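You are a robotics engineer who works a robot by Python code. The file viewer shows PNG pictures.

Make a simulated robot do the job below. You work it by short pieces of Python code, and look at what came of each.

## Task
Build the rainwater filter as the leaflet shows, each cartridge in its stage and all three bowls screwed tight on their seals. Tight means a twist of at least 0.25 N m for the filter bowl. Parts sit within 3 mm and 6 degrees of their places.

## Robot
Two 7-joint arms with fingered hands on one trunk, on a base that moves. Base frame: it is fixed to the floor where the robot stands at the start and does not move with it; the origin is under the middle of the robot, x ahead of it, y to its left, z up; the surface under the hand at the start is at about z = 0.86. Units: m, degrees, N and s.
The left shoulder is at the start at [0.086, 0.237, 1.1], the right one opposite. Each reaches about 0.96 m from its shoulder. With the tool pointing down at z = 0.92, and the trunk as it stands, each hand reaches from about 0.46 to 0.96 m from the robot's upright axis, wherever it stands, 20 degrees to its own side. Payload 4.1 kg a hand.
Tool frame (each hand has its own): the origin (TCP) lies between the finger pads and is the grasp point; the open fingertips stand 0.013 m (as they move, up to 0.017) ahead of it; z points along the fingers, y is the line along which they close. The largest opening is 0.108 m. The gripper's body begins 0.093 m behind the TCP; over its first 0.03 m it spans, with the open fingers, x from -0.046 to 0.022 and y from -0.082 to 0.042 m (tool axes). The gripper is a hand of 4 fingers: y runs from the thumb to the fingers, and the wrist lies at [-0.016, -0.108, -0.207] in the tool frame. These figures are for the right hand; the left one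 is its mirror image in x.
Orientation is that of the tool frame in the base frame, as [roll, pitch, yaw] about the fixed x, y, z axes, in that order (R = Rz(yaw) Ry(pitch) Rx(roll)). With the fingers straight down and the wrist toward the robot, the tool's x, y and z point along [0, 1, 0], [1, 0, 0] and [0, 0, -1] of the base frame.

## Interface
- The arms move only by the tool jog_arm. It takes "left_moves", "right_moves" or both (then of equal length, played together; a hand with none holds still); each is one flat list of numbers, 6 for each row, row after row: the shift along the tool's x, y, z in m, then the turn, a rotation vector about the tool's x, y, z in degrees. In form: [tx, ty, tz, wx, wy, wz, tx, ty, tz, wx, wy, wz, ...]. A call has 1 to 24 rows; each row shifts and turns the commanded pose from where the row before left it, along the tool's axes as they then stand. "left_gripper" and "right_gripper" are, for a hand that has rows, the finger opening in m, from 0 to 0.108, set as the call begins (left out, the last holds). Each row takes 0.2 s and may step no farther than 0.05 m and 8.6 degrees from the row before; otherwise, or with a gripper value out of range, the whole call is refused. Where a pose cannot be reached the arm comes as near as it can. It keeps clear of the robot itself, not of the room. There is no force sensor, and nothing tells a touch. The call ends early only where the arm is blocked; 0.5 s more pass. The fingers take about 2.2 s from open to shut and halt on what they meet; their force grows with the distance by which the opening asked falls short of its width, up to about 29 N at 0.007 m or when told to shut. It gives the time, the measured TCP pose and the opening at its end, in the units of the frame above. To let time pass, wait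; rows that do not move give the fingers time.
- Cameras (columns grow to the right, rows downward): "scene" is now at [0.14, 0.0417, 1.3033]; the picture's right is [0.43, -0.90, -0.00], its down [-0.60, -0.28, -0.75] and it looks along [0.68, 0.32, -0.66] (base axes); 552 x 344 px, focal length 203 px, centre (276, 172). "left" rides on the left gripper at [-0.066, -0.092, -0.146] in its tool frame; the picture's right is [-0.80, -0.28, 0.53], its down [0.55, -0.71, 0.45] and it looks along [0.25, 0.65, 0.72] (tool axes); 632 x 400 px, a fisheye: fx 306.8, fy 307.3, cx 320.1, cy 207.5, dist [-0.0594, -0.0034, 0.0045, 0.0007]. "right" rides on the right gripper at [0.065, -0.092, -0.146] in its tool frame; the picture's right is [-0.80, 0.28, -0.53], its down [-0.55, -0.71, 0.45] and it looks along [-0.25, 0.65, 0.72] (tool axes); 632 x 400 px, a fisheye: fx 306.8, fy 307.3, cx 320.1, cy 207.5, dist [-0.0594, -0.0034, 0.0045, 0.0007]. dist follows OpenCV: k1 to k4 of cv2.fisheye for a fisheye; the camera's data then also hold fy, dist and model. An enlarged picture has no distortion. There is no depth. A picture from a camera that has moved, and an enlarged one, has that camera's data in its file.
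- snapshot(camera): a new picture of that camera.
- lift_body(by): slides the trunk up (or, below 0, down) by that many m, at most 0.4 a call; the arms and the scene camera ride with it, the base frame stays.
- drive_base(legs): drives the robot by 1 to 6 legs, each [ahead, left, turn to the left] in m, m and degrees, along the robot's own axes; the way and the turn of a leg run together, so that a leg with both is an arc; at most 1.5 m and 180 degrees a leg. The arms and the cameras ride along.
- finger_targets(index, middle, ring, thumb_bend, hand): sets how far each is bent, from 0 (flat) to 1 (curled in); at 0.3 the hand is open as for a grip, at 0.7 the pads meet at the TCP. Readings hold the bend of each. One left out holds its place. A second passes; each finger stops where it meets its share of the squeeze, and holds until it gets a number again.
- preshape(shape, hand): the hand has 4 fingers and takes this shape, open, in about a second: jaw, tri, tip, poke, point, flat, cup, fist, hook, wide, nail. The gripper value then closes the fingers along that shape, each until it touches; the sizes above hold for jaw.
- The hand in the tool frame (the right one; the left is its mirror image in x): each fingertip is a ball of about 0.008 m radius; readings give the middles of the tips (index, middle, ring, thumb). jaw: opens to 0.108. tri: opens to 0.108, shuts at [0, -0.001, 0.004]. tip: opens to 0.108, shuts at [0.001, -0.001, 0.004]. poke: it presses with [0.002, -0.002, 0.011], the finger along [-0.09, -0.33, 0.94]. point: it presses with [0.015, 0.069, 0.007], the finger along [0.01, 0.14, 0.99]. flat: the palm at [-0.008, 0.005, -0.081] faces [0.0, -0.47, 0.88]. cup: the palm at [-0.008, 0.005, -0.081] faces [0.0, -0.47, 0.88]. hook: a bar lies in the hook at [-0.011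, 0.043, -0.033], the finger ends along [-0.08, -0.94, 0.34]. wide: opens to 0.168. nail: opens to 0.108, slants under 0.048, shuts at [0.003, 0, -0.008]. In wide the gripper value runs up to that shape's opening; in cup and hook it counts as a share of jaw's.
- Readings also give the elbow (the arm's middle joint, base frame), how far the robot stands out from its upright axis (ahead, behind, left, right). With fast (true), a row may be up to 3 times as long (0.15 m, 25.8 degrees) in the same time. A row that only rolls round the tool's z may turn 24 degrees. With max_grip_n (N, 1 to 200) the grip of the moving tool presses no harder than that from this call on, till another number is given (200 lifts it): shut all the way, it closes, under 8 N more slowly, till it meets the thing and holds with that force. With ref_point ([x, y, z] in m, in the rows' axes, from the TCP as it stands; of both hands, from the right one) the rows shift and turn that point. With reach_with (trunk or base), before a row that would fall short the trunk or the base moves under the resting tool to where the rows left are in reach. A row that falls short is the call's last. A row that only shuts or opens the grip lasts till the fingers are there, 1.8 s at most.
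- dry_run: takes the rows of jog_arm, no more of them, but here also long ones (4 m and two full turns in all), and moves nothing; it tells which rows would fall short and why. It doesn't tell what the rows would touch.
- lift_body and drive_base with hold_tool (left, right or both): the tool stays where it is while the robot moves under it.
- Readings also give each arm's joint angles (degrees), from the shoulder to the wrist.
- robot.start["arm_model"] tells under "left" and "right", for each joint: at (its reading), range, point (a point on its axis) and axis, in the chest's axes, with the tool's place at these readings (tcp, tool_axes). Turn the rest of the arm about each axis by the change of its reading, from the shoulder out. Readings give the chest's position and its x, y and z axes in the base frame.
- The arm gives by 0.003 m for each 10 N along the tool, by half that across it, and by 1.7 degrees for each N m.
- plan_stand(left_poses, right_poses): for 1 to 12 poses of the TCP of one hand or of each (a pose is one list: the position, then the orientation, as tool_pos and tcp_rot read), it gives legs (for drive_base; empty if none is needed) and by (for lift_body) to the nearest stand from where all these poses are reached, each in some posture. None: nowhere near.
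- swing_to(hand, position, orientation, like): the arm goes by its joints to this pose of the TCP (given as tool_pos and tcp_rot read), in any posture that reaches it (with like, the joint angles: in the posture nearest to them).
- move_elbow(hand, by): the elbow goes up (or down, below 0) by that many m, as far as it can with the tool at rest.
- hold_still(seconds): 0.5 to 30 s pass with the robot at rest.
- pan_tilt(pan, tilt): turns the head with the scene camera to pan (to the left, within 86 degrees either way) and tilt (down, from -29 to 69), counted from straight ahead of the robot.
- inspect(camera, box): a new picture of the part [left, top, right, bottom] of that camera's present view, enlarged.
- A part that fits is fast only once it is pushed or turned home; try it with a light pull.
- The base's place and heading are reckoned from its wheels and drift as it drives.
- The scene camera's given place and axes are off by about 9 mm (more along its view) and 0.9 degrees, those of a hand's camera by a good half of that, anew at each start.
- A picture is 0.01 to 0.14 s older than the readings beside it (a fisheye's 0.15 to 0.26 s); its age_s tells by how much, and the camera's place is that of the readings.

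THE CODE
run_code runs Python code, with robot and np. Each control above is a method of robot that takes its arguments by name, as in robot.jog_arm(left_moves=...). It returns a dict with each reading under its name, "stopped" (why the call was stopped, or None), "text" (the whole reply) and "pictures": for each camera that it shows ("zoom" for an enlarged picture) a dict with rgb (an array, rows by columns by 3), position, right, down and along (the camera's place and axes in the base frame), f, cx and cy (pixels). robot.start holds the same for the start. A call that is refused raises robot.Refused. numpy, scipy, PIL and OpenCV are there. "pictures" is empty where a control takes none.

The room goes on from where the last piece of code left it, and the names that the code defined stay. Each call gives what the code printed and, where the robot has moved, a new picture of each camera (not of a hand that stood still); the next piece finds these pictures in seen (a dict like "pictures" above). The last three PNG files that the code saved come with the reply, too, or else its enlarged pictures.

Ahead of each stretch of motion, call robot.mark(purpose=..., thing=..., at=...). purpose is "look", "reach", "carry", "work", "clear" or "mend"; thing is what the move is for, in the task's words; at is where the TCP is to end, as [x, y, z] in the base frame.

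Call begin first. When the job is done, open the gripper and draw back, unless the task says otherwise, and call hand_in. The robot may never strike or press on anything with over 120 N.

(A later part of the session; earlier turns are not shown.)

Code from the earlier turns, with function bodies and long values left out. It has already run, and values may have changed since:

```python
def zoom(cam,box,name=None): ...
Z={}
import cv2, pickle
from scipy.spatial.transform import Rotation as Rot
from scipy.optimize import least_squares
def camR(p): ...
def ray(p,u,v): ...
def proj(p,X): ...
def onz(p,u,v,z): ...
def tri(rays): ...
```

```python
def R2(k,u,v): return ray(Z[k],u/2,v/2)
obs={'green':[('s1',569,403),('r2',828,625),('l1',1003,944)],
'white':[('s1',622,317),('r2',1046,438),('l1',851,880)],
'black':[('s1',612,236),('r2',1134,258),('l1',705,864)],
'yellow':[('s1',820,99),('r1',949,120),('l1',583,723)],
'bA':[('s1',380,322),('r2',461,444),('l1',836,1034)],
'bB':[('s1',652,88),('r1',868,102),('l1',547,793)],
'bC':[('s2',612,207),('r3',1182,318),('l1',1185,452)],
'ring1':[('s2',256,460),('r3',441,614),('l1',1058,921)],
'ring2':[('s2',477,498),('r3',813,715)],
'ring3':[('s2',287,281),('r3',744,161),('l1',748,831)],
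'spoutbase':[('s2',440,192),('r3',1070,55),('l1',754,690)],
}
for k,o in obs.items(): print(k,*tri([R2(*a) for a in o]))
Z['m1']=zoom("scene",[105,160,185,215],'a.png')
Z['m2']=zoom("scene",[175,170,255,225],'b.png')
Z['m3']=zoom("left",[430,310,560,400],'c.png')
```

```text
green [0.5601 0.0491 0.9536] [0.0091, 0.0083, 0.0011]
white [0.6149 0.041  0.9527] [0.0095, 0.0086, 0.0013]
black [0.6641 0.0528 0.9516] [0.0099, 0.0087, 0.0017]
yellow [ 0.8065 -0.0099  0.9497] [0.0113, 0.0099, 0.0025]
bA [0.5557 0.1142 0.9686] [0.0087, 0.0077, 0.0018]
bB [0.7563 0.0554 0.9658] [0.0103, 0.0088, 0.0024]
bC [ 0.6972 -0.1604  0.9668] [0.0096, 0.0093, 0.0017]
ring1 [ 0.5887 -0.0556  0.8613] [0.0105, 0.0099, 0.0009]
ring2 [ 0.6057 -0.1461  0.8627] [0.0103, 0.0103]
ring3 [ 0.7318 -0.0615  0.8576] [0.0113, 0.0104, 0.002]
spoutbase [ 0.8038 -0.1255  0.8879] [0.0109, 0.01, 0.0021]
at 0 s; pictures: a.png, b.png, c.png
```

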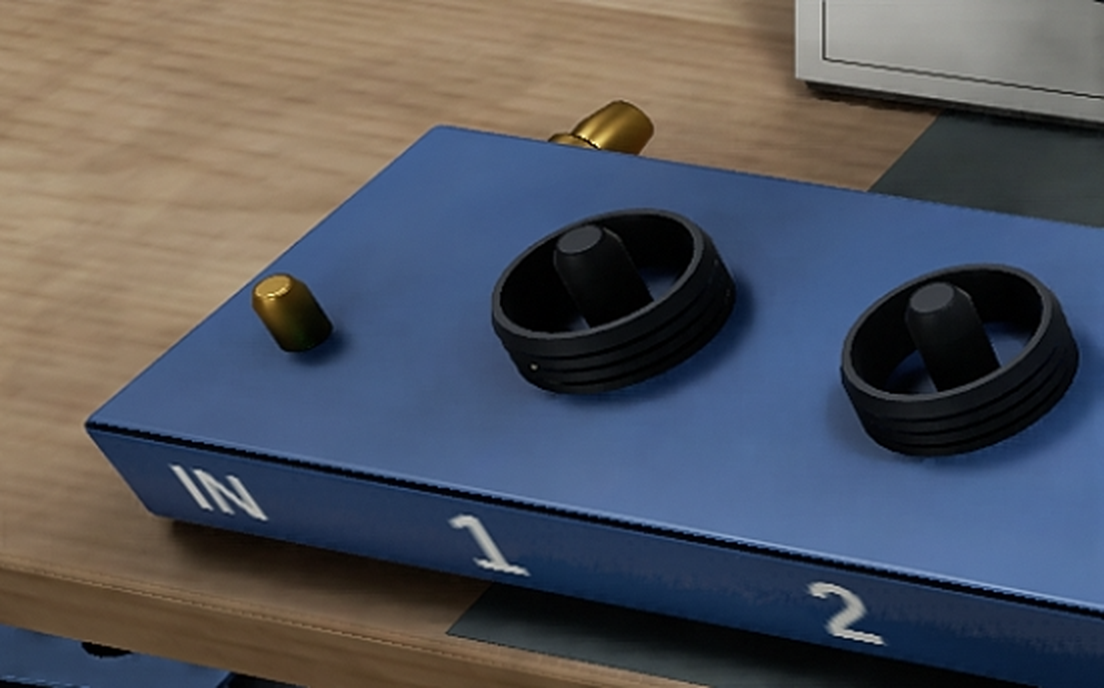

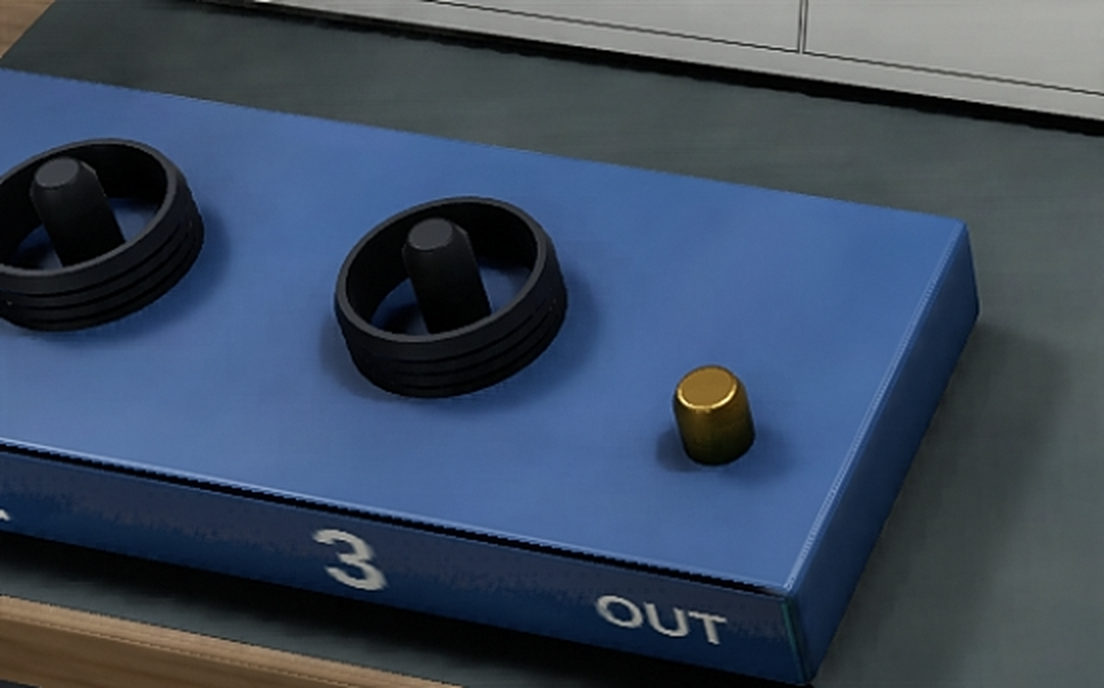

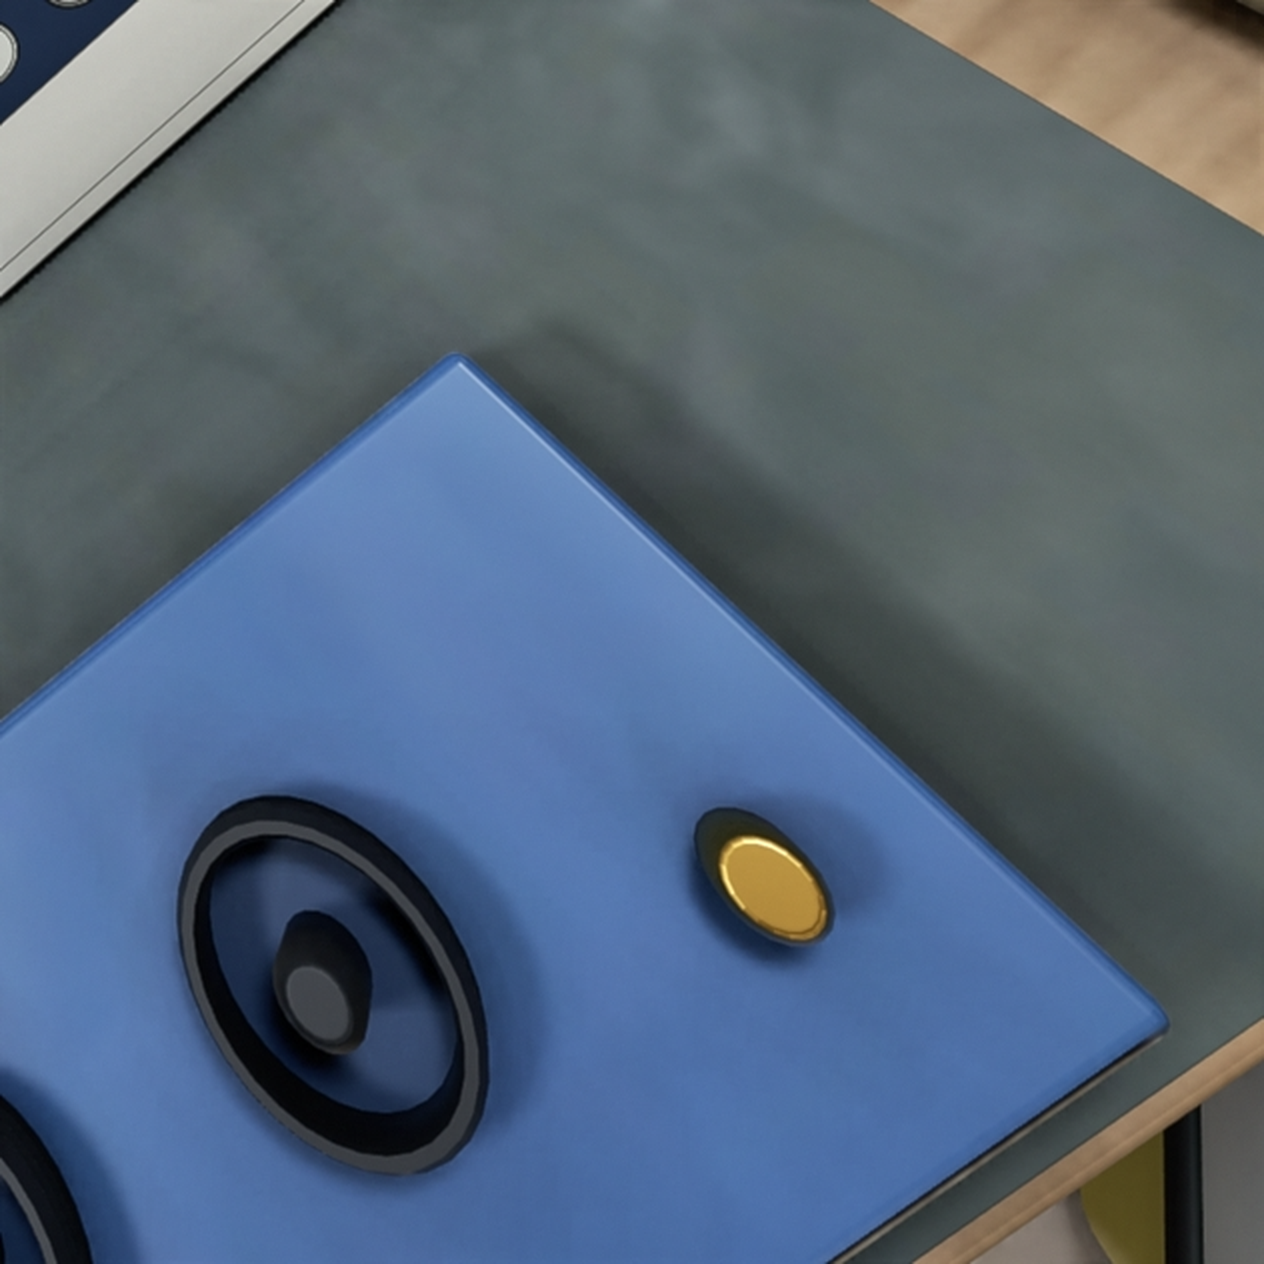

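```python
obs.update({
'out':[('m2',708,386),('m3',773,886)],
'p3':[('m2',431,235),('m3',320,1005)],
'cBR':[('m2',965,222),('m3',458,354)],
'cFR':[('m2',789,591),('m3',1167,1022)],
'stick1L':[('s1',287,655),('r2',241,882)],
'stick1R':[('s2',378,573),('r3',530,915)],
'stick2R':[('s2',392,626),('r3',489,1051)],
})
camof={'s':'scene','r':'right','l':'left'}
def cam_of(k): return 'left' if k=='m3' else ('scene' if k[0] in 'sm' else camof[k[0]])
def corr(p,c):
    q=dict(p); R=camR(p); 
    u,_,vt=np.linalg.svd(R); R=u@vt
    q['position']=np.array(p['position'])+R@c[:3]
    R=R@Rot.from_rotvec(c[3:]).as_matrix()
    q['right'],q['down'],q['along']=R.T
    return q
names=list(obs); X0=np.array([tri([R2(*a) for a in obs[n]])[0] for n in names])
cams=['scene','left','right']
def res(x):
    C={c:x[6*i:6*i+6] for i,c in enumerate(cams)}; P=x[18:].reshape(-1,3); out=[]
    for c,s in zip(cams,[1,0.55,0.55]):
        out+=list(C[c][:3]/(0.006*s))+list(C[c][3:]/(np.radians(0.55)*s))
    for n,X in zip(names,P):
        for k,u,v in obs[n]:
            o,d=ray(corr(Z[k],C[cam_of(k)]),u/2,v/2)
            out+=list(np.cross(X-o,d)/0.0007)
    return np.array(out)
s=least_squares(res,np.r_[np.zeros(18),X0.ravel()])
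C={c:s.x[6*i:6*i+6] for i,c in enumerate(cams)}
for c in cams: print(c,C[c][:3],np.degrees(C[c][3:]))
print(s.cost)
for n,X in zip(names,s.x[18:].reshape(-1,3)): print(n,X)
P0=dict(zip(names,s.x[18:].reshape(-1,3)))
m1=corr(Z['m1'],C['scene'])
for n,u,v,z in [('in',273,287,P0['out'][2]),('p1',579,239,P0['p3'][2]),('p2',933,296,P0['p3'][2]),('cBL',438,126,P0['cBR'][2]),('cFL',88,424,P0['cBR'][2])]:
    P0[n]=onz(m1,u/2,v/2,z); print(n,P0[n])
zoom("scene",[440,30,520,120],'a.png')
zoom("right",[260,310,350,400],'b.png')
zoom("right",[305,145,395,235],'c.png')
```

```text
scene [-0.0051 -0.0018  0.0018] [ 0.6067 -0.8875  0.0808]
left [ 0.0015 -0.0007  0.0021] [0.0252 0.0497 0.148 ]
right [ 0.0011  0.0006 -0.0022] [-0.0474  0.0662 -0.2272]
6.276295686262387
green [0.5585 0.0552 0.9572]
white [0.6125 0.0475 0.9567]
black [0.6608 0.0594 0.9562]
yellow [ 0.8004 -0.0021  0.9553]
bA [0.5538 0.1199 0.9724]
bB [0.7512 0.0622 0.9709]
bC [ 0.6936 -0.1512  0.9713]
ring1 [ 0.5869 -0.048   0.8664]
ring2 [ 0.6057 -0.1379  0.8657]
ring3 [ 0.7271 -0.0529  0.8643]
spoutbase [ 0.7973 -0.1154  0.8948]
out [0.3963 0.316  0.9092]
p3 [0.3996 0.3888 0.9188]
cBR [0.4746 0.3049 0.8907]
cFR [0.3699 0.2806 0.8927]
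stick1L [0.4893 0.1205 0.8693]
stick1R [ 0.5404 -0.098   0.8698]
stick2R [ 0.5148 -0.1035  0.8704]
in [0.3234 0.6273 0.9092]
p1 [0.3591 0.5648 0.9188]
p2 [0.3798 0.4771 0.9188]
cBL [0.389  0.6732 0.8907]
cFL [0.2849 0.6496 0.8907]
at 0 s; pictures: a.png, b.png, c.png
```

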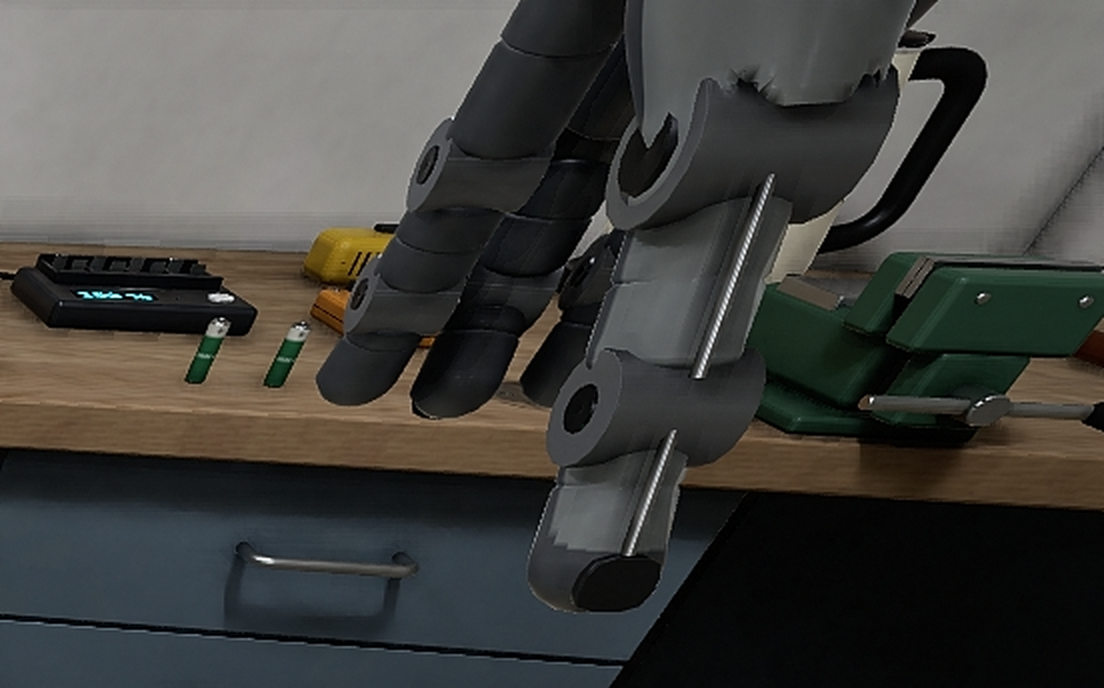

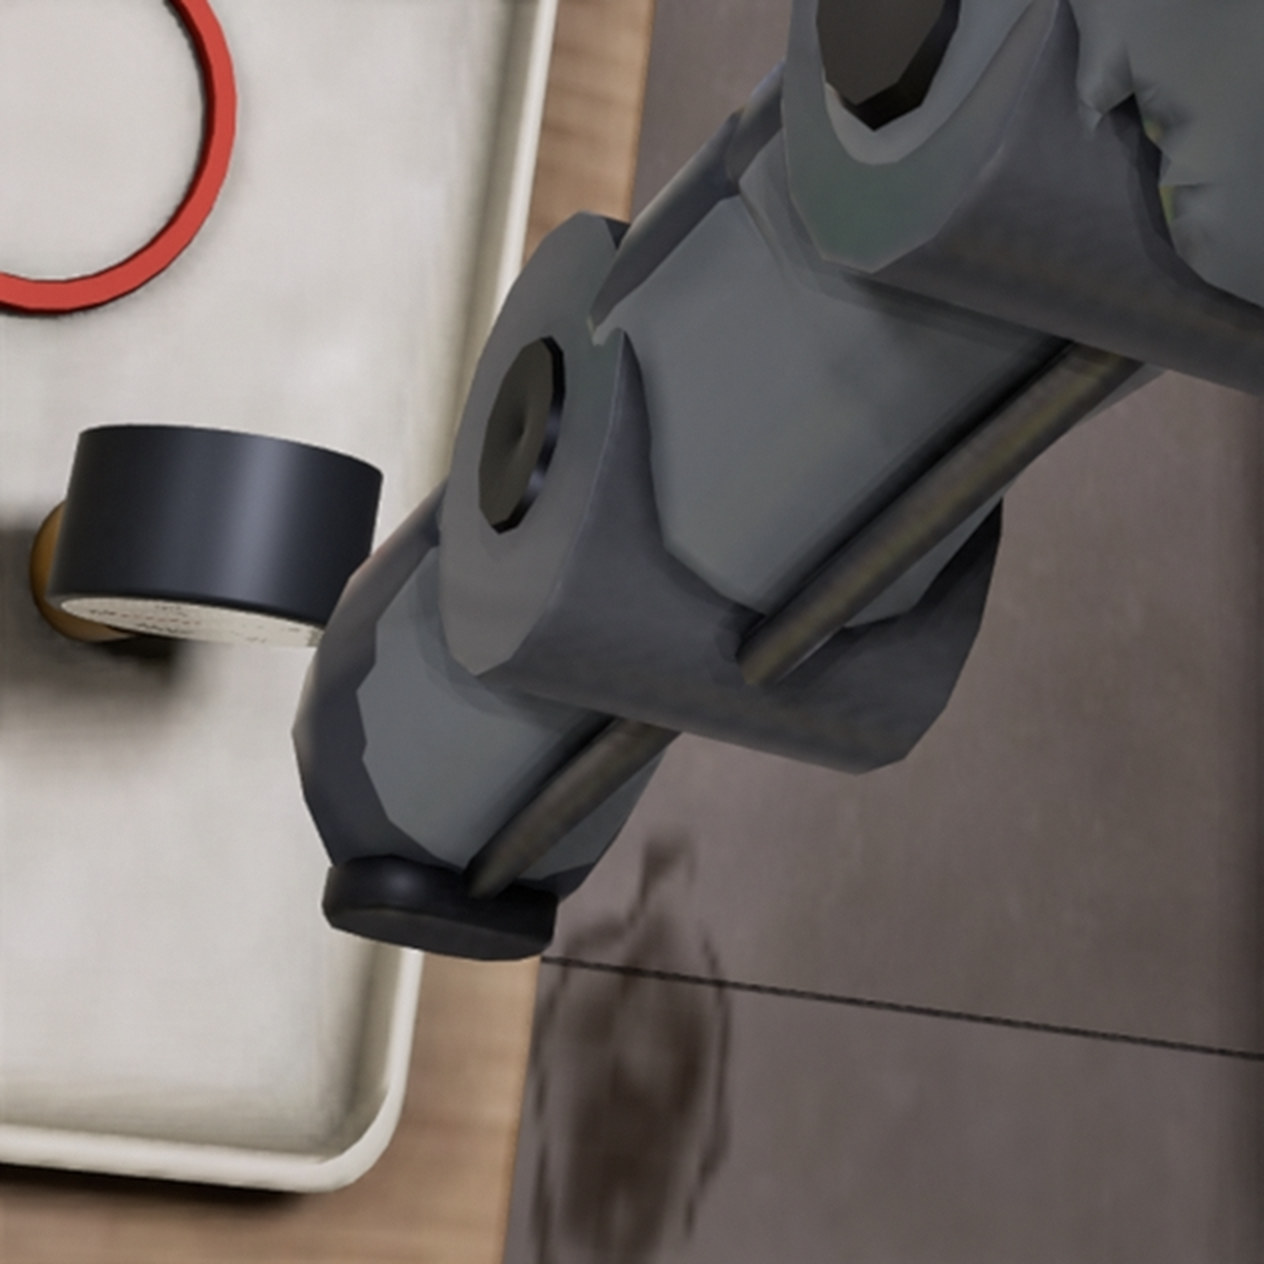

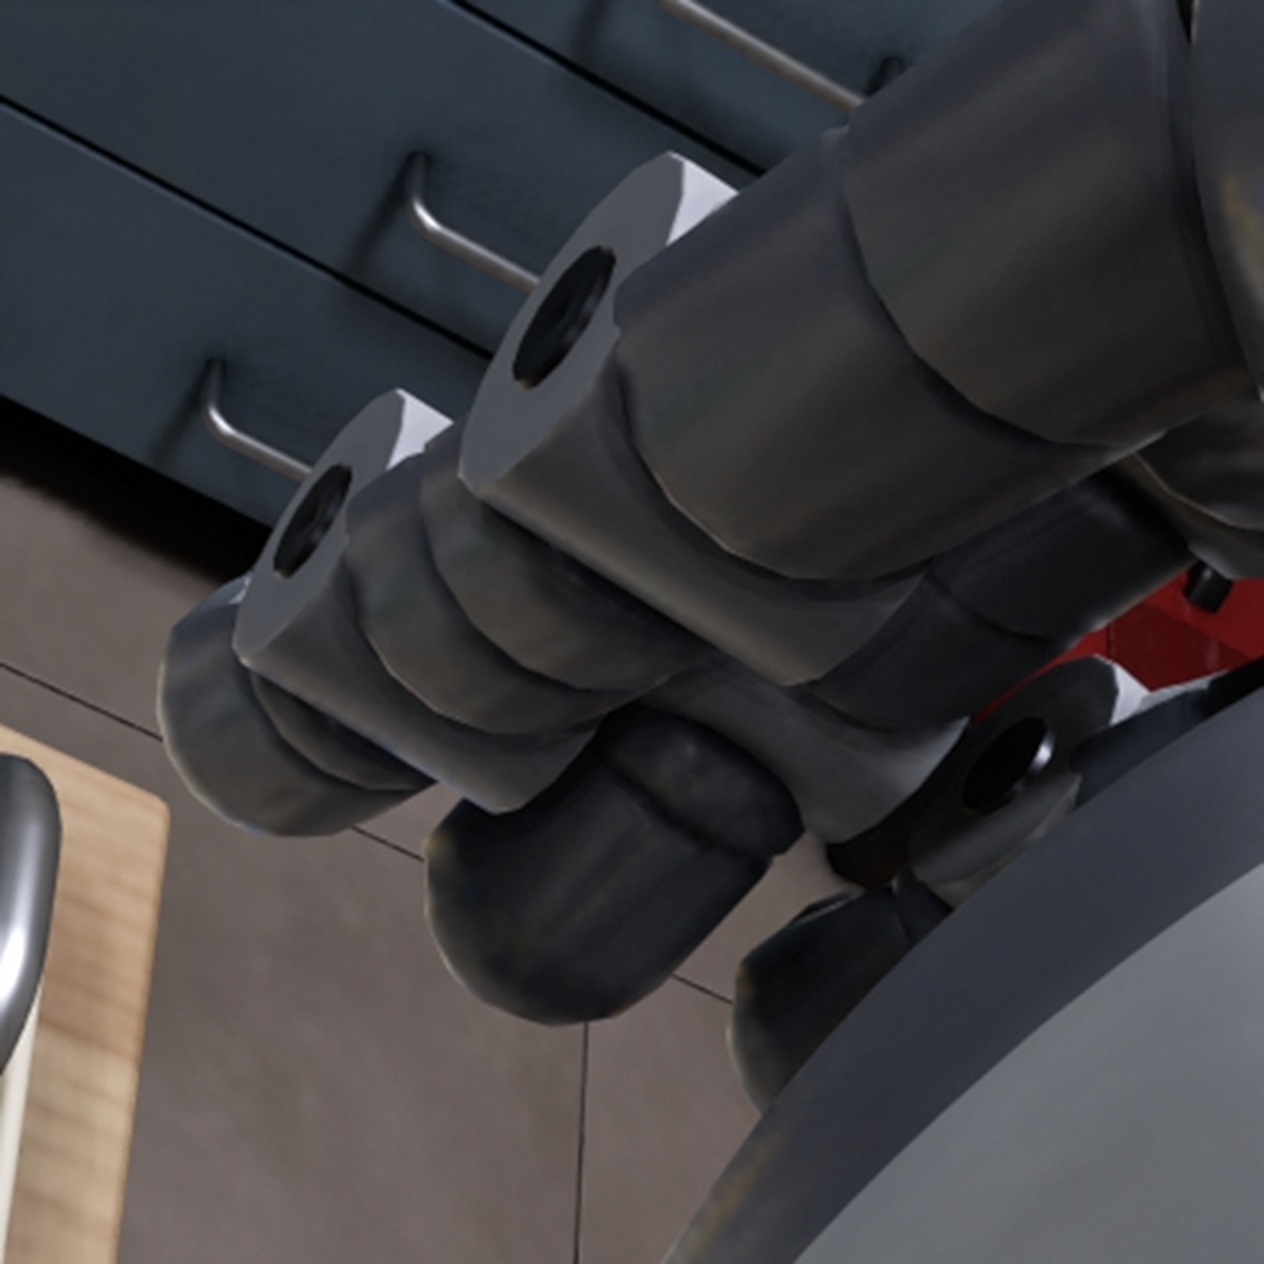

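```python
AM=robot.start['arm_model']
def fk(h,q,full=False):
    m=AM[h]; T=np.eye(4); pts=[];axs=[]
    for i in range(7):
        a=np.array(m['axis'][i]);a=a/np.linalg.norm(a);p=np.array(m['point'][i])
        pts.append(T[:3,:3]@p+T[:3,3]); axs.append(T[:3,:3]@a)
        R=Rot.from_rotvec(a*np.radians(q[i]-m['at'][i])).as_matrix()
        A=np.eye(4);A[:3,:3]=R;A[:3,3]=p-R@p;T=T@A
    P=T[:3,:3]@np.array(m['tcp'])+T[:3,3]; R=T[:3,:3]@np.array(m['tool_axes']).T
    return (P,R,np.array(pts),np.array(axs)) if full else (P,R)
def Rdown(psi):
    # psi: heading of tool y (thumb->fingers) in the base frame, deg
    c,s=np.cos(np.radians(psi)),np.sin(np.radians(psi))
    return np.array([[-s,c,0],[c,s,0],[0,0,-1]]).T
def ik(h,P,R,q0,margin=3):
    rg=np.array(AM[h]['range']); lo=rg[:,0]+margin; hi=rg[:,1]-margin
    q0=np.clip(q0,lo+1e-3,hi-1e-3)
    def f(q):
        p,r=fk(h,q); return np.r_[(p-P)*1000,Rot.from_matrix(r@R.T).as_rotvec()*300,(q-q0)*0.003]
    s=least_squares(f,q0,bounds=(lo,hi),max_nfev=60)
    return s.x,np.linalg.norm(s.fun[:6])
def tochest(P,R,base,zc):
    Rb=Rot.from_euler('z',base[2],degrees=True).as_matrix()
    return Rb.T@(np.array(P)-np.array([base[0],base[1],zc])),Rb.T@R
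def yawrange(h,P,base,zc,psi0):
    q,e=ik(h,*tochest(P,Rdown(psi0),base,zc),np.array(AM[h]['at']))
    if e>2: return None,e
    out=[]
    for sg in(-1,1):
        qq=q;ps=psi0
        while abs(ps-psi0)<200:
            q2,e=ik(h,*tochest(P,Rdown(ps+sg*10),base,zc),qq)
            if e>2 or np.abs(q2-qq).max()>45: break
            qq=q2;ps+=sg*10
        out.append(ps)
    return out,q.round()
import time;t=time.time()
for zc in(1.093,1.25):
  for n in('p1','p3'):
    P=np.r_[P0[n][:2],0.98]
    print('left',zc,n,yawrange('left',P,(0,0,0),zc,0))
    print('right',zc,n,yawrange('right',P,(-0.03,0.2,13),zc,40))
print(time.time()-t)
r1=corr(Z['r1'],C['right'])
for u,v in[(0,520),(250,540),(1017,598),(1066,182),(700,15)]: print('table',onz(r1,u/2,v/2,0.86))
for u,v in[(385,492),(1000,560),(735,42),(1055,182)]: print('tray',onz(r1,u/2,v/2,0.875))
for u,v in[(465,203),(0,80),(626,33)]: print('leaf',onz(r1,u/2,v/2,0.86))
for z in (0.2,0.3):
  for u,v in[(500,640),(657,685),(672,915),(140,805)]: print('base',onz(r1,u/2,v/2,z))
```

```text
left 1.093 p1 ([-140, 30], array([  -4.,   56.,   53.,  134.,   77., -112.,   15.]))
right 1.093 p1 ([-70, 90], array([ 113.,   11.,  -77.,   85., -106.,   73., -103.]))
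left 1.093 p3 (None, np.float64(44.048741645429274))
right 1.093 p3 ([-160, 80], array([ 104.,   36.,  -74.,  114., -108.,   76., -102.]))
left 1.25 p1 ([-200, 120], array([-29.,  53.,  36., 133.,  62., -76.,  11.]))
right 1.25 p1 ([-40, 90], array([  98.,    4.,  -84.,   86., -123.,   70.,  -96.]))
left 1.25 p3 ([-200, 10], array([-31., 128., -20., 141., -10., -31., 128.]))
right 1.25 p3 ([-160, 90], array([  91.,   29.,  -85.,  116., -129.,   73.,  -93.]))
20.529739379882812
table [0.3673 0.2324 0.86  ]
table [0.3838 0.1577 0.86  ]
table [ 0.4816 -0.2747  0.86  ]
table [ 0.9101 -0.1702  0.86  ]
table [0.8102 0.2575 0.86  ]
tray [0.4174 0.1263 0.875 ]
tray [ 0.4997 -0.2412  0.875 ]
tray [0.7952 0.2104 0.875 ]
tray [ 0.8852 -0.1516  0.875 ]
leaf [0.5641 0.2339 0.86  ]
leaf [0.5168 0.4199 0.86  ]
leaf [0.7477 0.2781 0.86  ]
base [0.2577 0.0944 0.2   ]
base [ 0.2597 -0.1112  0.2   ]
base [ 0.0786 -0.2788  0.2   ]
base [0.0842 0.2668 0.2   ]
base [0.2756 0.0851 0.3   ]
base [ 0.2774 -0.1026  0.3   ]
base [ 0.1121 -0.2555  0.3   ]
base [0.1172 0.2424 0.3   ]
at 0 s; pictures: none, as the robot has not moved
```

```python
AX={h:np.array([np.array(a)/np.linalg.norm(a) for a in AM[h]['axis']]) for h in AM}
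def rodr(a,t):
    K=np.array([[0,-a[2],a[1]],[a[2],0,-a[0]],[-a[1],a[0],0]]); return np.eye(3)+np.sin(t)*K+(1-np.cos(t))*K@K
def fk(h,q,full=False):
    m=AM[h]; R=np.eye(3);t=np.zeros(3); pts=[];axs=[]
    for i in range(7):
        a=AX[h][i];p=np.array(m['point'][i]); pts.append(R@p+t); axs.append(R@a)
        Q=rodr(a,np.radians(q[i]-m['at'][i])); t=t+R@(p-Q@p); R=R@Q
    P=R@np.array(m['tcp'])+t; R=R@np.array(m['tool_axes']).T
    return (P,R,np.array(pts),np.array(axs)) if full else (P,R)
def ik(h,P,R,q0,margin=3,it=40):
    rg=np.array(AM[h]['range']); lo=rg[:,0]+margin; hi=rg[:,1]-margin; q=np.clip(np.array(q0,float),lo,hi)
    for i in range(it):
        p,r,pts,axs=fk(h,q,True)
        e=np.r_[P-p,0.3*cv2.Rodrigues(R@r.T)[0].ravel()]
        if np.linalg.norm(e)<2e-4: break
        J=np.r_[np.cross(axs,p-pts).T,0.3*axs.T]; w=np.ones(7)
        for k in range(3):
            Jw=J*w; dq=np.degrees(w*(Jw.T@np.linalg.solve(Jw@Jw.T+1e-4*np.eye(6),e)))
            bad=((q<=lo+1e-6)&(dq<0))|((q>=hi-1e-6)&(dq>0))
            if not bad.any(): break
            w[bad]=0
        dq*=min(1,15/max(np.abs(dq).max(),1e-9)); q=np.clip(q+dq,lo,hi)
    return q,np.linalg.norm(e)*1000
TH=12.8; RT=Rot.from_euler('z',TH,degrees=True).as_matrix()
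def T2B(u,v,z): return RT@np.array([u,v,z])
def B2T(X): return RT.T@np.array(X)
for zc in(1.093,1.2,1.3):
  for v0 in (0.18,0.26):
    b=T2B(0.02,v0,0); base=(b[0],b[1],TH); line=f'{zc} {v0} '
    for n,z,ps in(('p1',0.98,30),('p3',0.98,10),('in',0.94,20),('ring2',0.87,-20),('yellow',0.94,0),('spoutbase',0.93,-20)):
        line+=f" {n}{yawrange('right',np.r_[P0[n][:2],z],base,zc,ps)[0]}"
    print(line)
sc=corr(robot.start['pictures']['scene'],C['scene']); lc=corr(robot.start['pictures']['left'],C['left'])
X,e=tri([ray(sc,293.5,81),ray(lc,359.5,38.5)]);print('leaf top right',B2T(X),e)
X,e=tri([ray(sc,283.3,182.5),ray(lc,514,249)]);print('leaf bot right',B2T(X),e)
o,d=ray(sc,163.5,75.5); o=B2T(o);d=B2T(d); print(o+d*(1.1-o[2])/d[2])
o,d=ray(sc,164,166); o=B2T(o);d=B2T(d); print(o+d*(.863-o[2])/d[2])
r3=corr(Z['r3'],C['right'])
for nm,pts in (('outer',[(305,630),(574,600),(450,486),(425,743)]),('inner',[(327,628),(556,600),(448,506),(427,723)])):
    Q=np.array([onz(r3,u/2,v/2,0.866) for u,v in pts]); print(nm,np.linalg.norm(Q[0]-Q[1]),np.linalg.norm(Q[2]-Q[3]))
```

```text
1.093 0.18  p1[-50, 90] p3[-190, 80] in[-10, 90] ring2[-220, 20] yellow[-100, 20] spoutbase[-110, 10]
1.093 0.26  p1[-170, 90] p3[-190, 80] in[-60, 90] ring2[-220, 10] yellow[-100, 10] spoutbase[-100, 0]
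1.2 0.18  p1[-40, 90] p3[-190, 90] in[10, 90] ring2[-220, 20] yellow[-100, 20] spoutbase[-110, 10]
1.2 0.26  p1[-170, 90] p3[-190, 80] in[-40, 90] ring2[-220, 10] yellow[-100, 10] spoutbase[-100, 0]
1.3 0.18  p1[-20, 90] p3[-190, 90] inNone ring2[-220, 20] yellow[-90, 20] spoutbase[-100, 10]
1.3 0.26  p1[-170, 90] p3[-190, 190] in[-20, 90] ring2[-220, 10] yellow[-90, 10] spoutbase[-90, 0]
leaf top right [0.7551 0.108  1.1214] [0.0009, 0.0009]
leaf bot right [0.6011 0.1053 0.862 ] [0.0026, 0.0026]
[0.8053 0.5815 1.1   ]
[0.5944 0.5268 0.863 ]
outer 0.05754146318922691 0.05704945965116731
inner 0.049045004638828306 0.0481573341588306
at 0 s; pictures: none, as the robot has not moved
```

```python
b=T2B(0.02,0.24,0); base=(b[0],b[1],TH); zc=1.15
for nm,P in(('ring2',np.r_[P0['ring2'][:2],0.87]),('p2',np.r_[P0['p2'][:2],0.98])):
  q=np.array(AM['right']['at'])
  for ps in ([-60,-40,-20,0,10,20,30,40,60] if nm=='ring2' else [20,40,60,80,90,100,120,80,40,0,-30,-60,-90,-120]):
    q,e=ik('right',*tochest(P,Rdown(ps),base,zc),q)
    print(nm,ps,q.round(),round(e,1),fk('right',q,True)[2][3].round(2))
def rows_to(P,R,P1,R1):
    return np.r_[R.T@(P1-P),np.degrees(Rot.from_matrix(R.T@R1).as_rotvec())]
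st=robot.start
Pr=np.array(st['right_tool_pos']);Rr=Rot.from_euler('xyz',st['right_tcp_rot'],degrees=True).as_matrix()
P1=np.array([0.55,-0.25,0.9])
rows=list(rows_to(Pr,Rr,P1,Rdown(0)))+[0,0,0,0,0,-15]*8
print(robot.dry_run(right_moves=rows)['text'])
rows=list(rows_to(Pr,Rr,P1,Rdown(0)))+[0,0,0,0,0,15]*14
print(robot.dry_run(right_moves=rows)['text'])
```

```text
ring2 -60 [  59.   85.  -68.  103. -123.   87.  -71.] 0.0 [ 0.24 -0.59  0.04]
ring2 -40 [  57.   91.  -68.  107. -125.   73.  -86.] 0.0 [ 0.2  -0.6   0.05]
ring2 -20 [  55.   96.  -69.  107. -123.   55. -105.] 0.0 [ 0.18 -0.61  0.07]
ring2 0 [  53.   99.  -72.  104. -111.   38. -132.] 0.1 [ 0.16 -0.61  0.08]
ring2 10 [  52.  100.  -74.  100.  -98.   30. -153.] 0.0 [ 0.15 -0.61  0.08]
ring2 20 [  52.  100.  -76.  100.  -90.   26. -169.] 12.7 [ 0.15 -0.61  0.08]
ring2 30 [ 109.   95. -144.  101.  -89.   11. -169.] 45.0 [ 0.19 -0.58  0.14]
ring2 40 [ 107.   94. -144.  103.  -96.    8. -169.] 72.9 [ 0.2  -0.58  0.14]
ring2 60 [ 100.   81. -144.   82. -161.  -38. -109.] 63.7 [ 0.27 -0.55  0.13]
p2 20 [  96.   19.  -70.  106. -120.   96.  -82.] 0.0 [ 0.47 -0.2   0.07]
p2 40 [  94.   24.  -70.  109. -119.   83. -101.] 0.0 [ 0.47 -0.24  0.06]
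p2 60 [  91.   29.  -70.  109. -115.   70. -124.] 0.0 [ 0.47 -0.27  0.05]
p2 80 [  88.   31.  -70.  105. -103.   59. -152.] 0.0 [ 0.47 -0.29  0.04]
p2 90 [  86.   31.  -69.  102.  -96.   57. -168.] 0.1 [ 0.47 -0.3   0.03]
p2 100 [  98.   38.  -85.  103.  -88.   40. -169.] 68.4 [ 0.45 -0.32  0.11]
p2 120 [ 124.   35. -114.  109.  -90.    8. -169.] 129.6 [ 0.4  -0.26  0.25]
p2 80 [ 124.   30. -114.  105.  -77.   17. -152.] 0.1 [ 0.41 -0.22  0.24]
p2 40 [ 147.   12. -125.  107.  -94.   22.  -77.] 0.0 [ 0.3  -0.08  0.32]
p2 0 [ 150.    5. -124.   99.  -68.   44.  -63.] 0.1 [ 0.28 -0.04  0.3 ]
p2 -30 [ 148.   -0. -126.   89.  -50.   60.  -53.] 0.0 [ 0.28 -0.01  0.28]
p2 -60 [ 145.   -5. -131.   78.  -34.   75.  -41.] 0.0 [0.29 0.01 0.25]
p2 -90 [ 140.   -7. -137.   69.  -18.   87.  -25.] 0.0 [0.32 0.01 0.22]
p2 -120 [ 135.   -6. -142.   66.   -3.   92.   -6.] 0.0 [ 0.34 -0.    0.2 ]
right hand would fall short: row 4, 5, 6, 7, 8, 9 (row 4: joint 7 at its end (1 is at the shoulder); short by 0.001 m and 7.0 degrees; another posture of the arm reaches the last pose; with reach_with the robot looks for a place from which the rows are in reach)
right fingertips at the last pose, as now bent (base frame): [[0.51, -0.203, 0.897], [0.526, -0.192, 0.897], [0.541, -0.183, 0.901], [0.585, -0.3, 0.899]]
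every row is in reach
right fingertips at the last pose, as now bent (base frame): [[0.491, -0.228, 0.897], [0.499, -0.211, 0.897], [0.508, -0.196, 0.901], [0.604, -0.275, 0.899]]
at 0 s; pictures: scene
```

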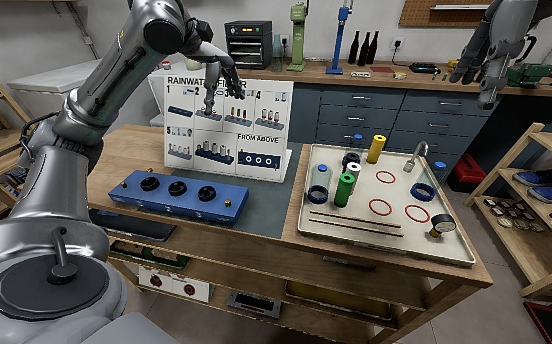

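```python
def yawrange(h,P,base,zc,psi0,q0=None):
    q,e=ik(h,*tochest(P,Rdown(psi0),base,zc),np.array(AM[h]['at']) if q0 is None else q0)
    if e>2: return None,e
    out=[]
    for sg in(-1,1):
        qq=q;ps=psi0
        while abs(ps-psi0)<200:
            q2,e=ik(h,*tochest(P,Rdown(ps+sg*5),base,zc),qq)
            if e>2 or np.abs(q2-qq).max()>25: break
            qq=q2;ps+=sg*5
        out.append(ps)
    return out,q.round()
s2=corr(Z['s2'],C['scene'])
X,e=tri([ray(s2,635/2,505/2),ray(r3,925/2,915/2)]); print('gauge back top',X,B2T(X),e)
print(B2T(onz(s2,580/2,622/2,0.864)))
P0['gauge']=onz(s2,580/2,622/2,0.864)
qf=np.array([90,50,-65,100,70,-90,75.])
for zc in(1.093,1.2):
  for u0,v0 in ((0.02,0.14),(0.02,0.18),(0.02,0.22),(0.05,0.18),(0.05,0.22)):
   for q0 in (None,qf):
    b=T2B(u0,v0,0); base=(b[0],b[1],TH); line=f'{zc} {u0} {v0} {"flip" if q0 is not None else "now "}'
    for n,z,ps in(('p1',0.98,40),('p3',0.98,10),('in',0.94,40),('ring2',0.87,-20),('yellow',0.94,0),('spoutbase',0.93,-20),('gauge',0.92,-20)):
        line+=f" {n}{yawrange('right',np.r_[P0[n][:2],z],base,zc,ps,q0)[0]}"
    print(line)
```

```text
gauge back top [ 0.5622 -0.1641  0.927 ] [ 0.5119 -0.2845  0.927 ] [0.0013, 0.0013]
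[ 0.5027 -0.2925  0.864 ]
1.093 0.02 0.14 now  p1[-25, 85] p3[-190, 90] in[10, 85] ring2[-220, 25] yellow[-105, 20] spoutbase[-120, 15] gauge[-220, 25]
1.093 0.02 0.14 flip p1[-35, 175] p3[-85, 210] in[5, 150] ring2[-95, 180] yellow[-115, 110] spoutbase[-125, 100] gaugeNone
1.093 0.02 0.18 now  p1[-55, 90] p3[-190, 85] in[-10, 90] ring2[-220, 20] yellow[-105, 20] spoutbase[-115, 10] gauge[-220, 15]
1.093 0.02 0.18 flip p1[-60, 195] p3[-90, 210] in[-15, 165] ring2[-100, 180] yellow[-115, 100] spoutbase[-125, 90] gauge[-100, 180]
1.093 0.02 0.22 now  p1[-85, 90] p3[-190, 85] in[-30, 90] ring2[-220, 15] yellow[-105, 15] spoutbase[-110, 5] gauge[-220, 10]
1.093 0.02 0.22 flip p1[-85, 215] p3[-90, 210] in[-40, 185] ring2[-110, 180] yellow[-115, 95] spoutbase[-120, 80] gauge[-110, 180]
1.093 0.05 0.18 now  p1[-60, 90] p3[-190, 90] in[-10, 90] ring2[-220, 20] yellow[-125, 20] spoutbase[-130, 10] gauge[-220, 15]
1.093 0.05 0.18 flip p1[-70, 205] p3[-85, 210] in[-20, 175] ring2[-95, 180] yellow[-130, 120] spoutbase[-140, 110] gaugeNone
1.093 0.05 0.22 now  p1[-160, 95] p3[-190, 90] in[-30, 95] ring2[-220, 15] yellow[-120, 15] spoutbase[-125, 5] gauge[-220, 10]
1.093 0.05 0.22 flip p1[-85, 240] p3[-85, 210] in[-40, 200] ring2[-105, 180] yellow[-130, 110] spoutbase[-135, 95] gauge[-105, 180]
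1.2 0.02 0.14 now  p1[-15, 90] p3[-190, 90] in[30, 85] ring2[-220, 30] yellow[-105, 25] spoutbase[-115, 15] gauge[-220, 25]
1.2 0.02 0.14 flip p1[-25, 170] p3[-35, 210] in[20, 145] ring2[-95, 180] yellow[-115, 105] spoutbase[-125, 100] gauge[-90, 180]
1.2 0.02 0.18 now  p1[-40, 90] p3[-190, 90] in[5, 90] ring2[-220, 25] yellow[-105, 20] spoutbase[-115, 10] gauge[-220, 20]
1.2 0.02 0.18 flip p1[-50, 195] p3[-35, 210] in[0, 160] ring2[-100, 180] yellow[-115, 100] spoutbase[-120, 90] gauge[-100, 180]
1.2 0.02 0.22 now  p1[-75, 90] p3[-190, 90] in[-15, 90] ring2[-220, 20] yellow[-105, 15] spoutbase[-110, 5] gauge[-220, 15]
1.2 0.02 0.22 flip p1[-70, 235] p3[-30, 210] in[-20, 180] ring2[-110, 180] yellow[-110, 90] spoutbase[-115, 80] gauge[-105, 180]
1.2 0.05 0.18 now  p1[-40, 95] p3[-190, 95] in[10, 95] ring2[-220, 25] yellow[-125, 20] spoutbase[-130, 10] gauge[-220, 20]
1.2 0.05 0.18 flip p1[-50, 205] p3[-25, 210] in[0, 170] ring2[-95, 180] yellow[-130, 120] spoutbase[-140, 105] gauge[-95, 110]
1.2 0.05 0.22 now  p1[-95, 95] p3[-190, 90] in[-10, 95] ring2[-220, 20] yellow[-120, 20] spoutbase[-125, 5] gauge[-220, 15]
1.2 0.05 0.22 flip p1[-65, 240] p3[-25, 210] in[-20, 190] ring2[-105, 180] yellow[-130, 110] spoutbase[-130, 90] gauge[-105, 35]
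at 0 s; pictures: none, as the robot has not moved
```

```python
p=zoom("left",[380,250,632,400],'a.png')
p=zoom("scene",[0,150,276,344],'b.png')
p=zoom("right",[40,250,200,400],'c.png')
```

```text
at 0 s; pictures: a.png, b.png, c.png
```

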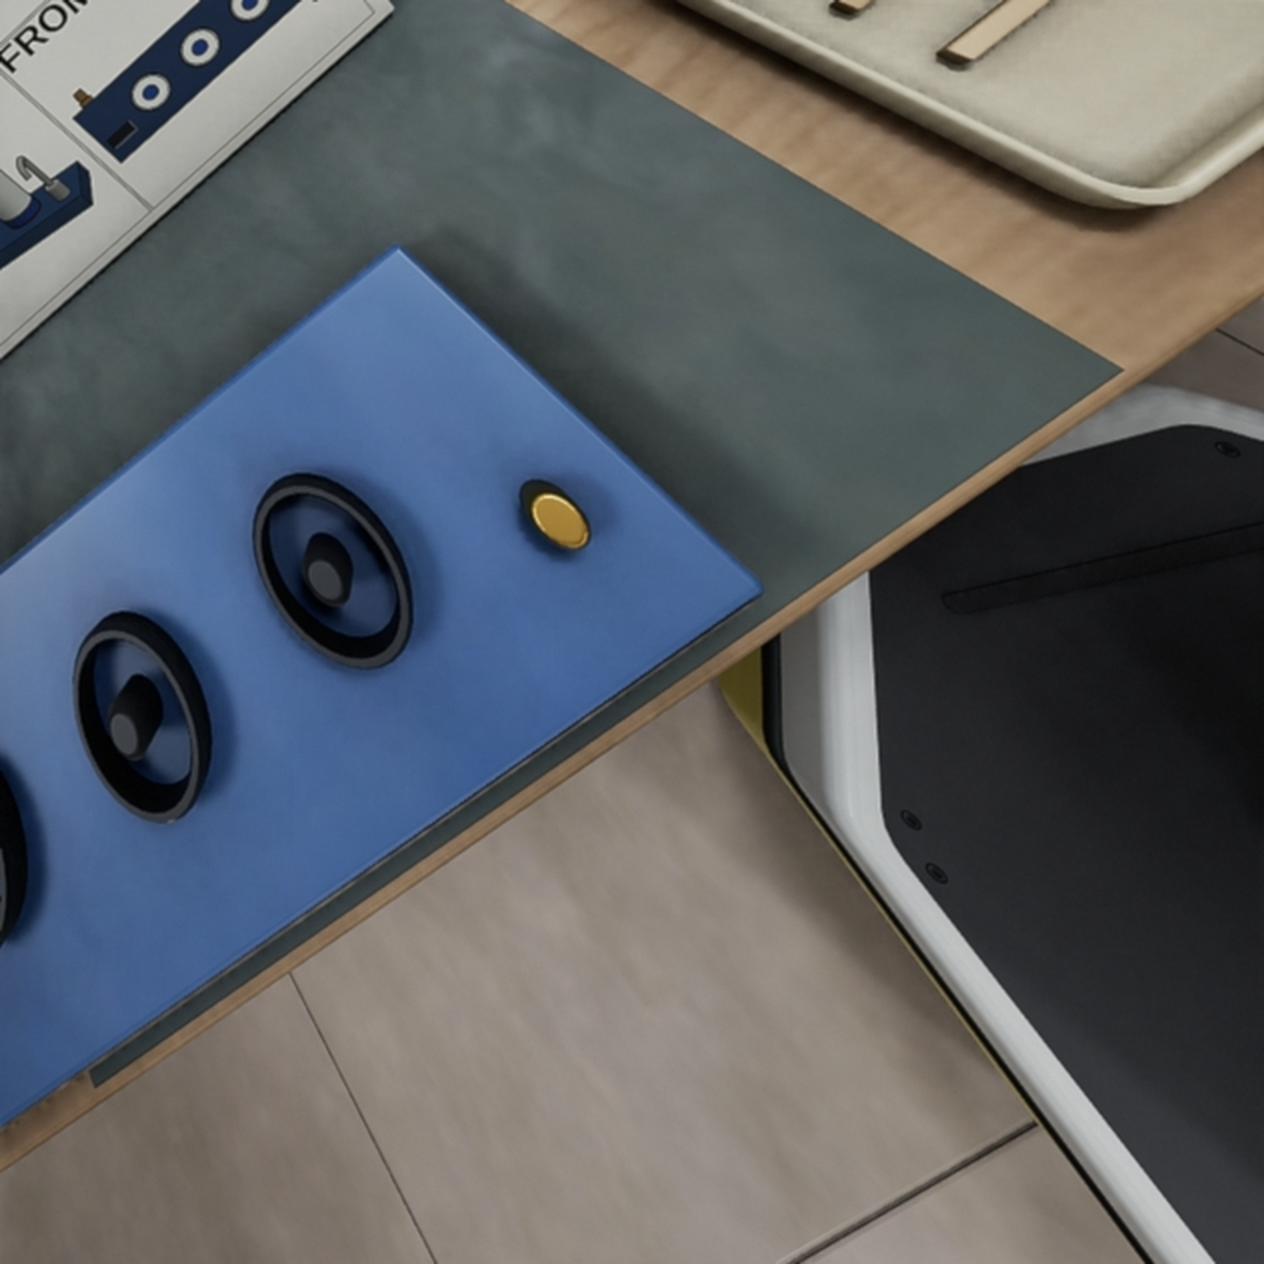

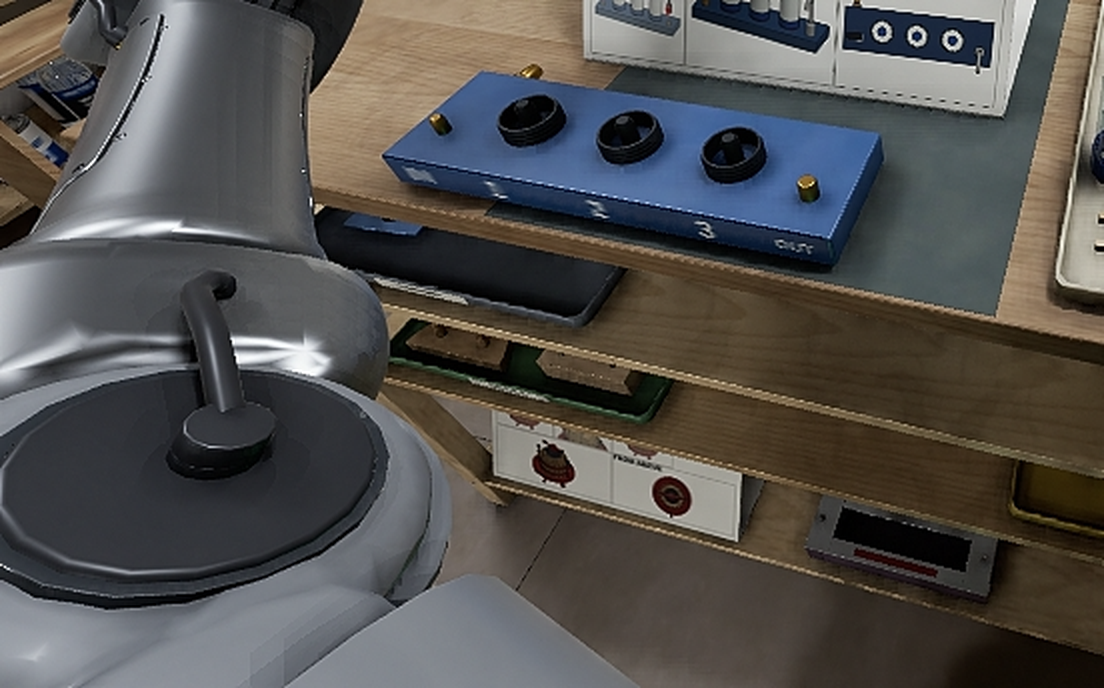

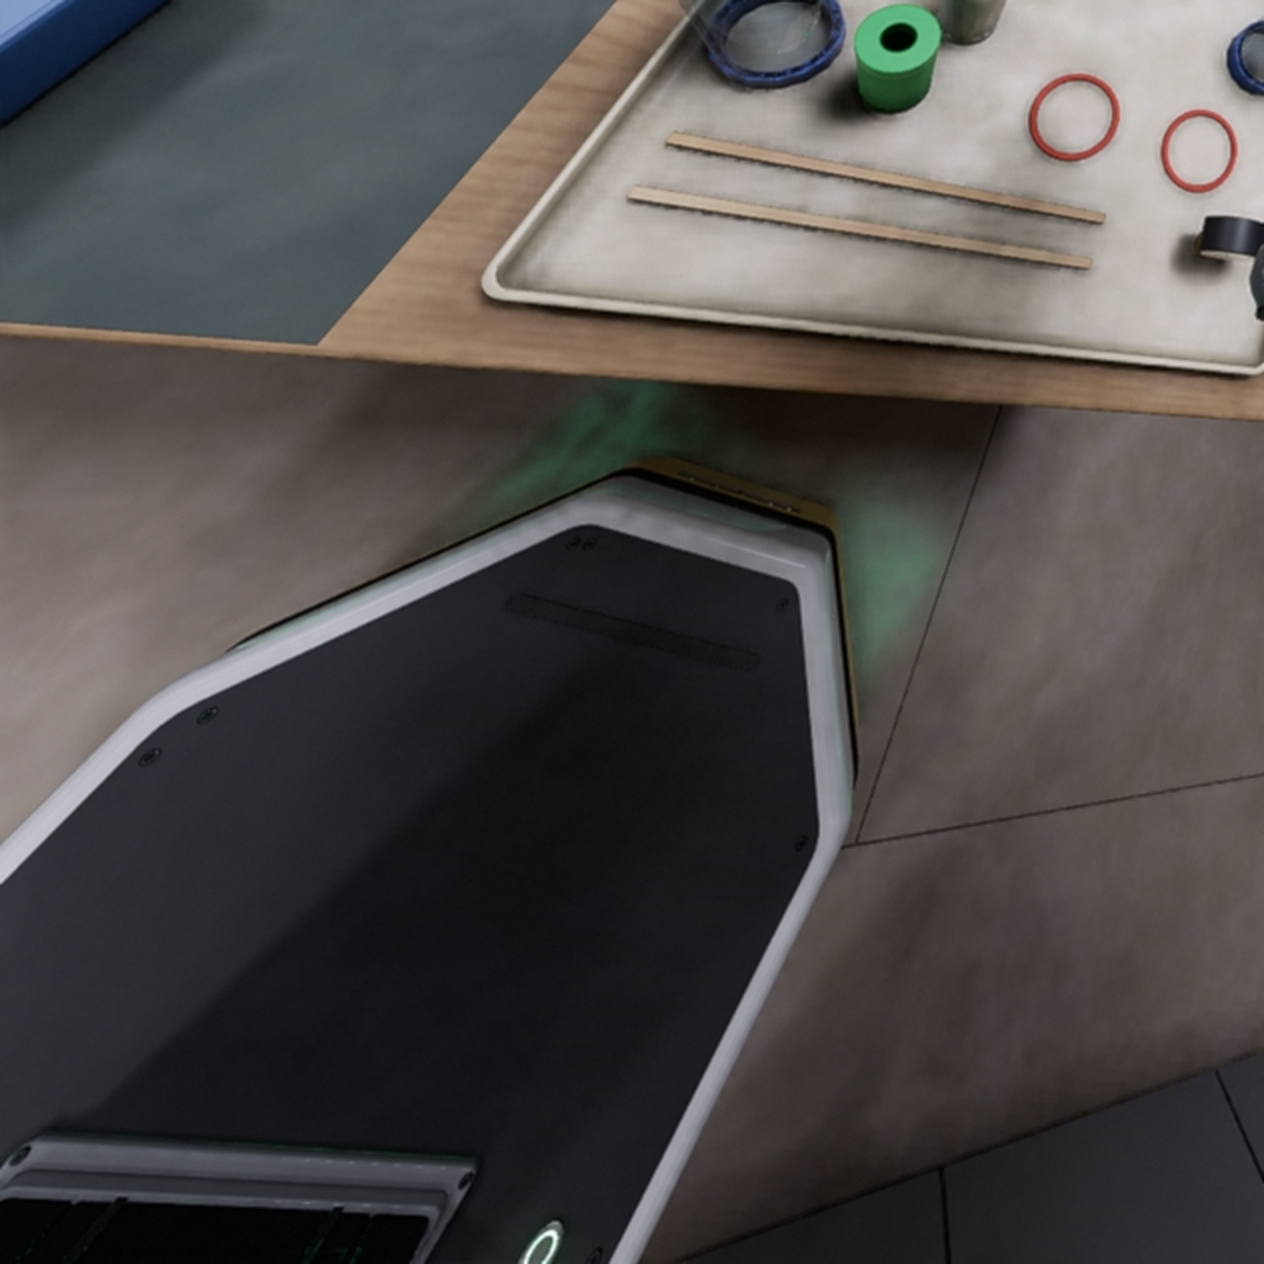

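```python
def show(r,keys=('stopped','time_s','right_tool_pos','right_tcp_rot','right_grip_width','right_joint angles','left_tool_pos','left_tcp_rot','robot x, y, heading','chest position')):
    print({k:r.get(k) for k in keys})
robot.mark(purpose="reach",thing="seals on the tray",at=[0.54,0.25,1.27])
r=robot.lift_body(by=0.07); show(r)
r=robot.drive_base(legs=[[0.0,0.2,12.9]]); show(r)
r=robot.pan_tilt(pan=-3,tilt=48); print(r['text'])
last=r
```

```text
{'stopped': None, 'time_s': 1.4, 'right_tool_pos': [0.5574, -0.0774, 1.2689], 'right_tcp_rot': [-179.9, 0.1, 90.0], 'right_grip_width': 0.1076, 'right_joint angles': [105.4, 53.5, -52.2, 96.0, -98.4, 103.8, -116.7], 'left_tool_pos': [0.5506, 0.391, 1.1717], 'left_tcp_rot': [-179.8, 0.2, 90.0], 'robot x, y, heading': [0.0026, 0.0014, -0.1], 'chest position': [0.0052, 0.0022, 1.1619]}
{'stopped': None, 'time_s': 3.7, 'right_tool_pos': [0.5391, 0.2417, 1.2691], 'right_tcp_rot': [-179.9, 0.1, 102.6], 'right_grip_width': 0.1076, 'right_joint angles': [105.4, 53.5, -52.1, 96.1, -98.4, 103.8, -116.7], 'left_tool_pos': [0.4317, 0.6966, 1.172], 'left_tcp_rot': [-179.7, 0.2, 102.5], 'robot x, y, heading': [-0.0199, 0.1966, 12.6], 'chest position': [-0.0174, 0.1983, 1.1617]}
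time_s: 5.1
left_tool_pos: [0.4311, 0.6968, 1.1727]
left_tcp_rot: [-179.7, 0.2, 102.5]
left_grip_width: 0.1074
left_shape: jaw
left_bend: [0.3, 0.3, 0.3, 0.3]
left_fingertips: [[-0.0083, 0.0605, 0.0043], [0.0099, 0.0614, 0.0039], [0.0283, 0.0623, -0.0003], [0.0075, -0.061, 0.0023]]
left_joint angles: [45.9, 74.4, -2.5, 125.8, 77.3, -105.0, 48.2]
left_elbow: [0.1018, 0.8218, 1.1452]
right_tool_pos: [0.54, 0.2425, 1.2694]
right_tcp_rot: [-179.9, 0.1, 102.6]
right_grip_width: 0.1076
right_shape: jaw
right_bend: [0.3, 0.3, 0.3, 0.3]
right_fingertips: [[0.0093, 0.0609, 0.0039], [-0.0099, 0.0619, 0.0038], [-0.0281, 0.0629, -0.0002], [-0.0067, -0.061, 0.0021]]
right_joint angles: [105.5, 53.4, -52.1, 96.0, -98.4, 103.9, -116.7]
right_elbow: [0.4536, -0.104, 1.3525]
trunk travel left (down, up): [-0.669, 0.271]
robot x, y, heading: [-0.0199, 0.1965, 12.6]
stands out: [0.639, 0.289, 0.664, 0.473]
chest position: [-0.0175, 0.1986, 1.1617]
chest axes: [[0.9764, 0.216, -0.0038], [-0.216, 0.9764, -0.0011], [0.0035, 0.0019, 1.0]]
head pan, tilt: [-2.9, 48.1]
at 5 s; pictures: scene, right, left
```

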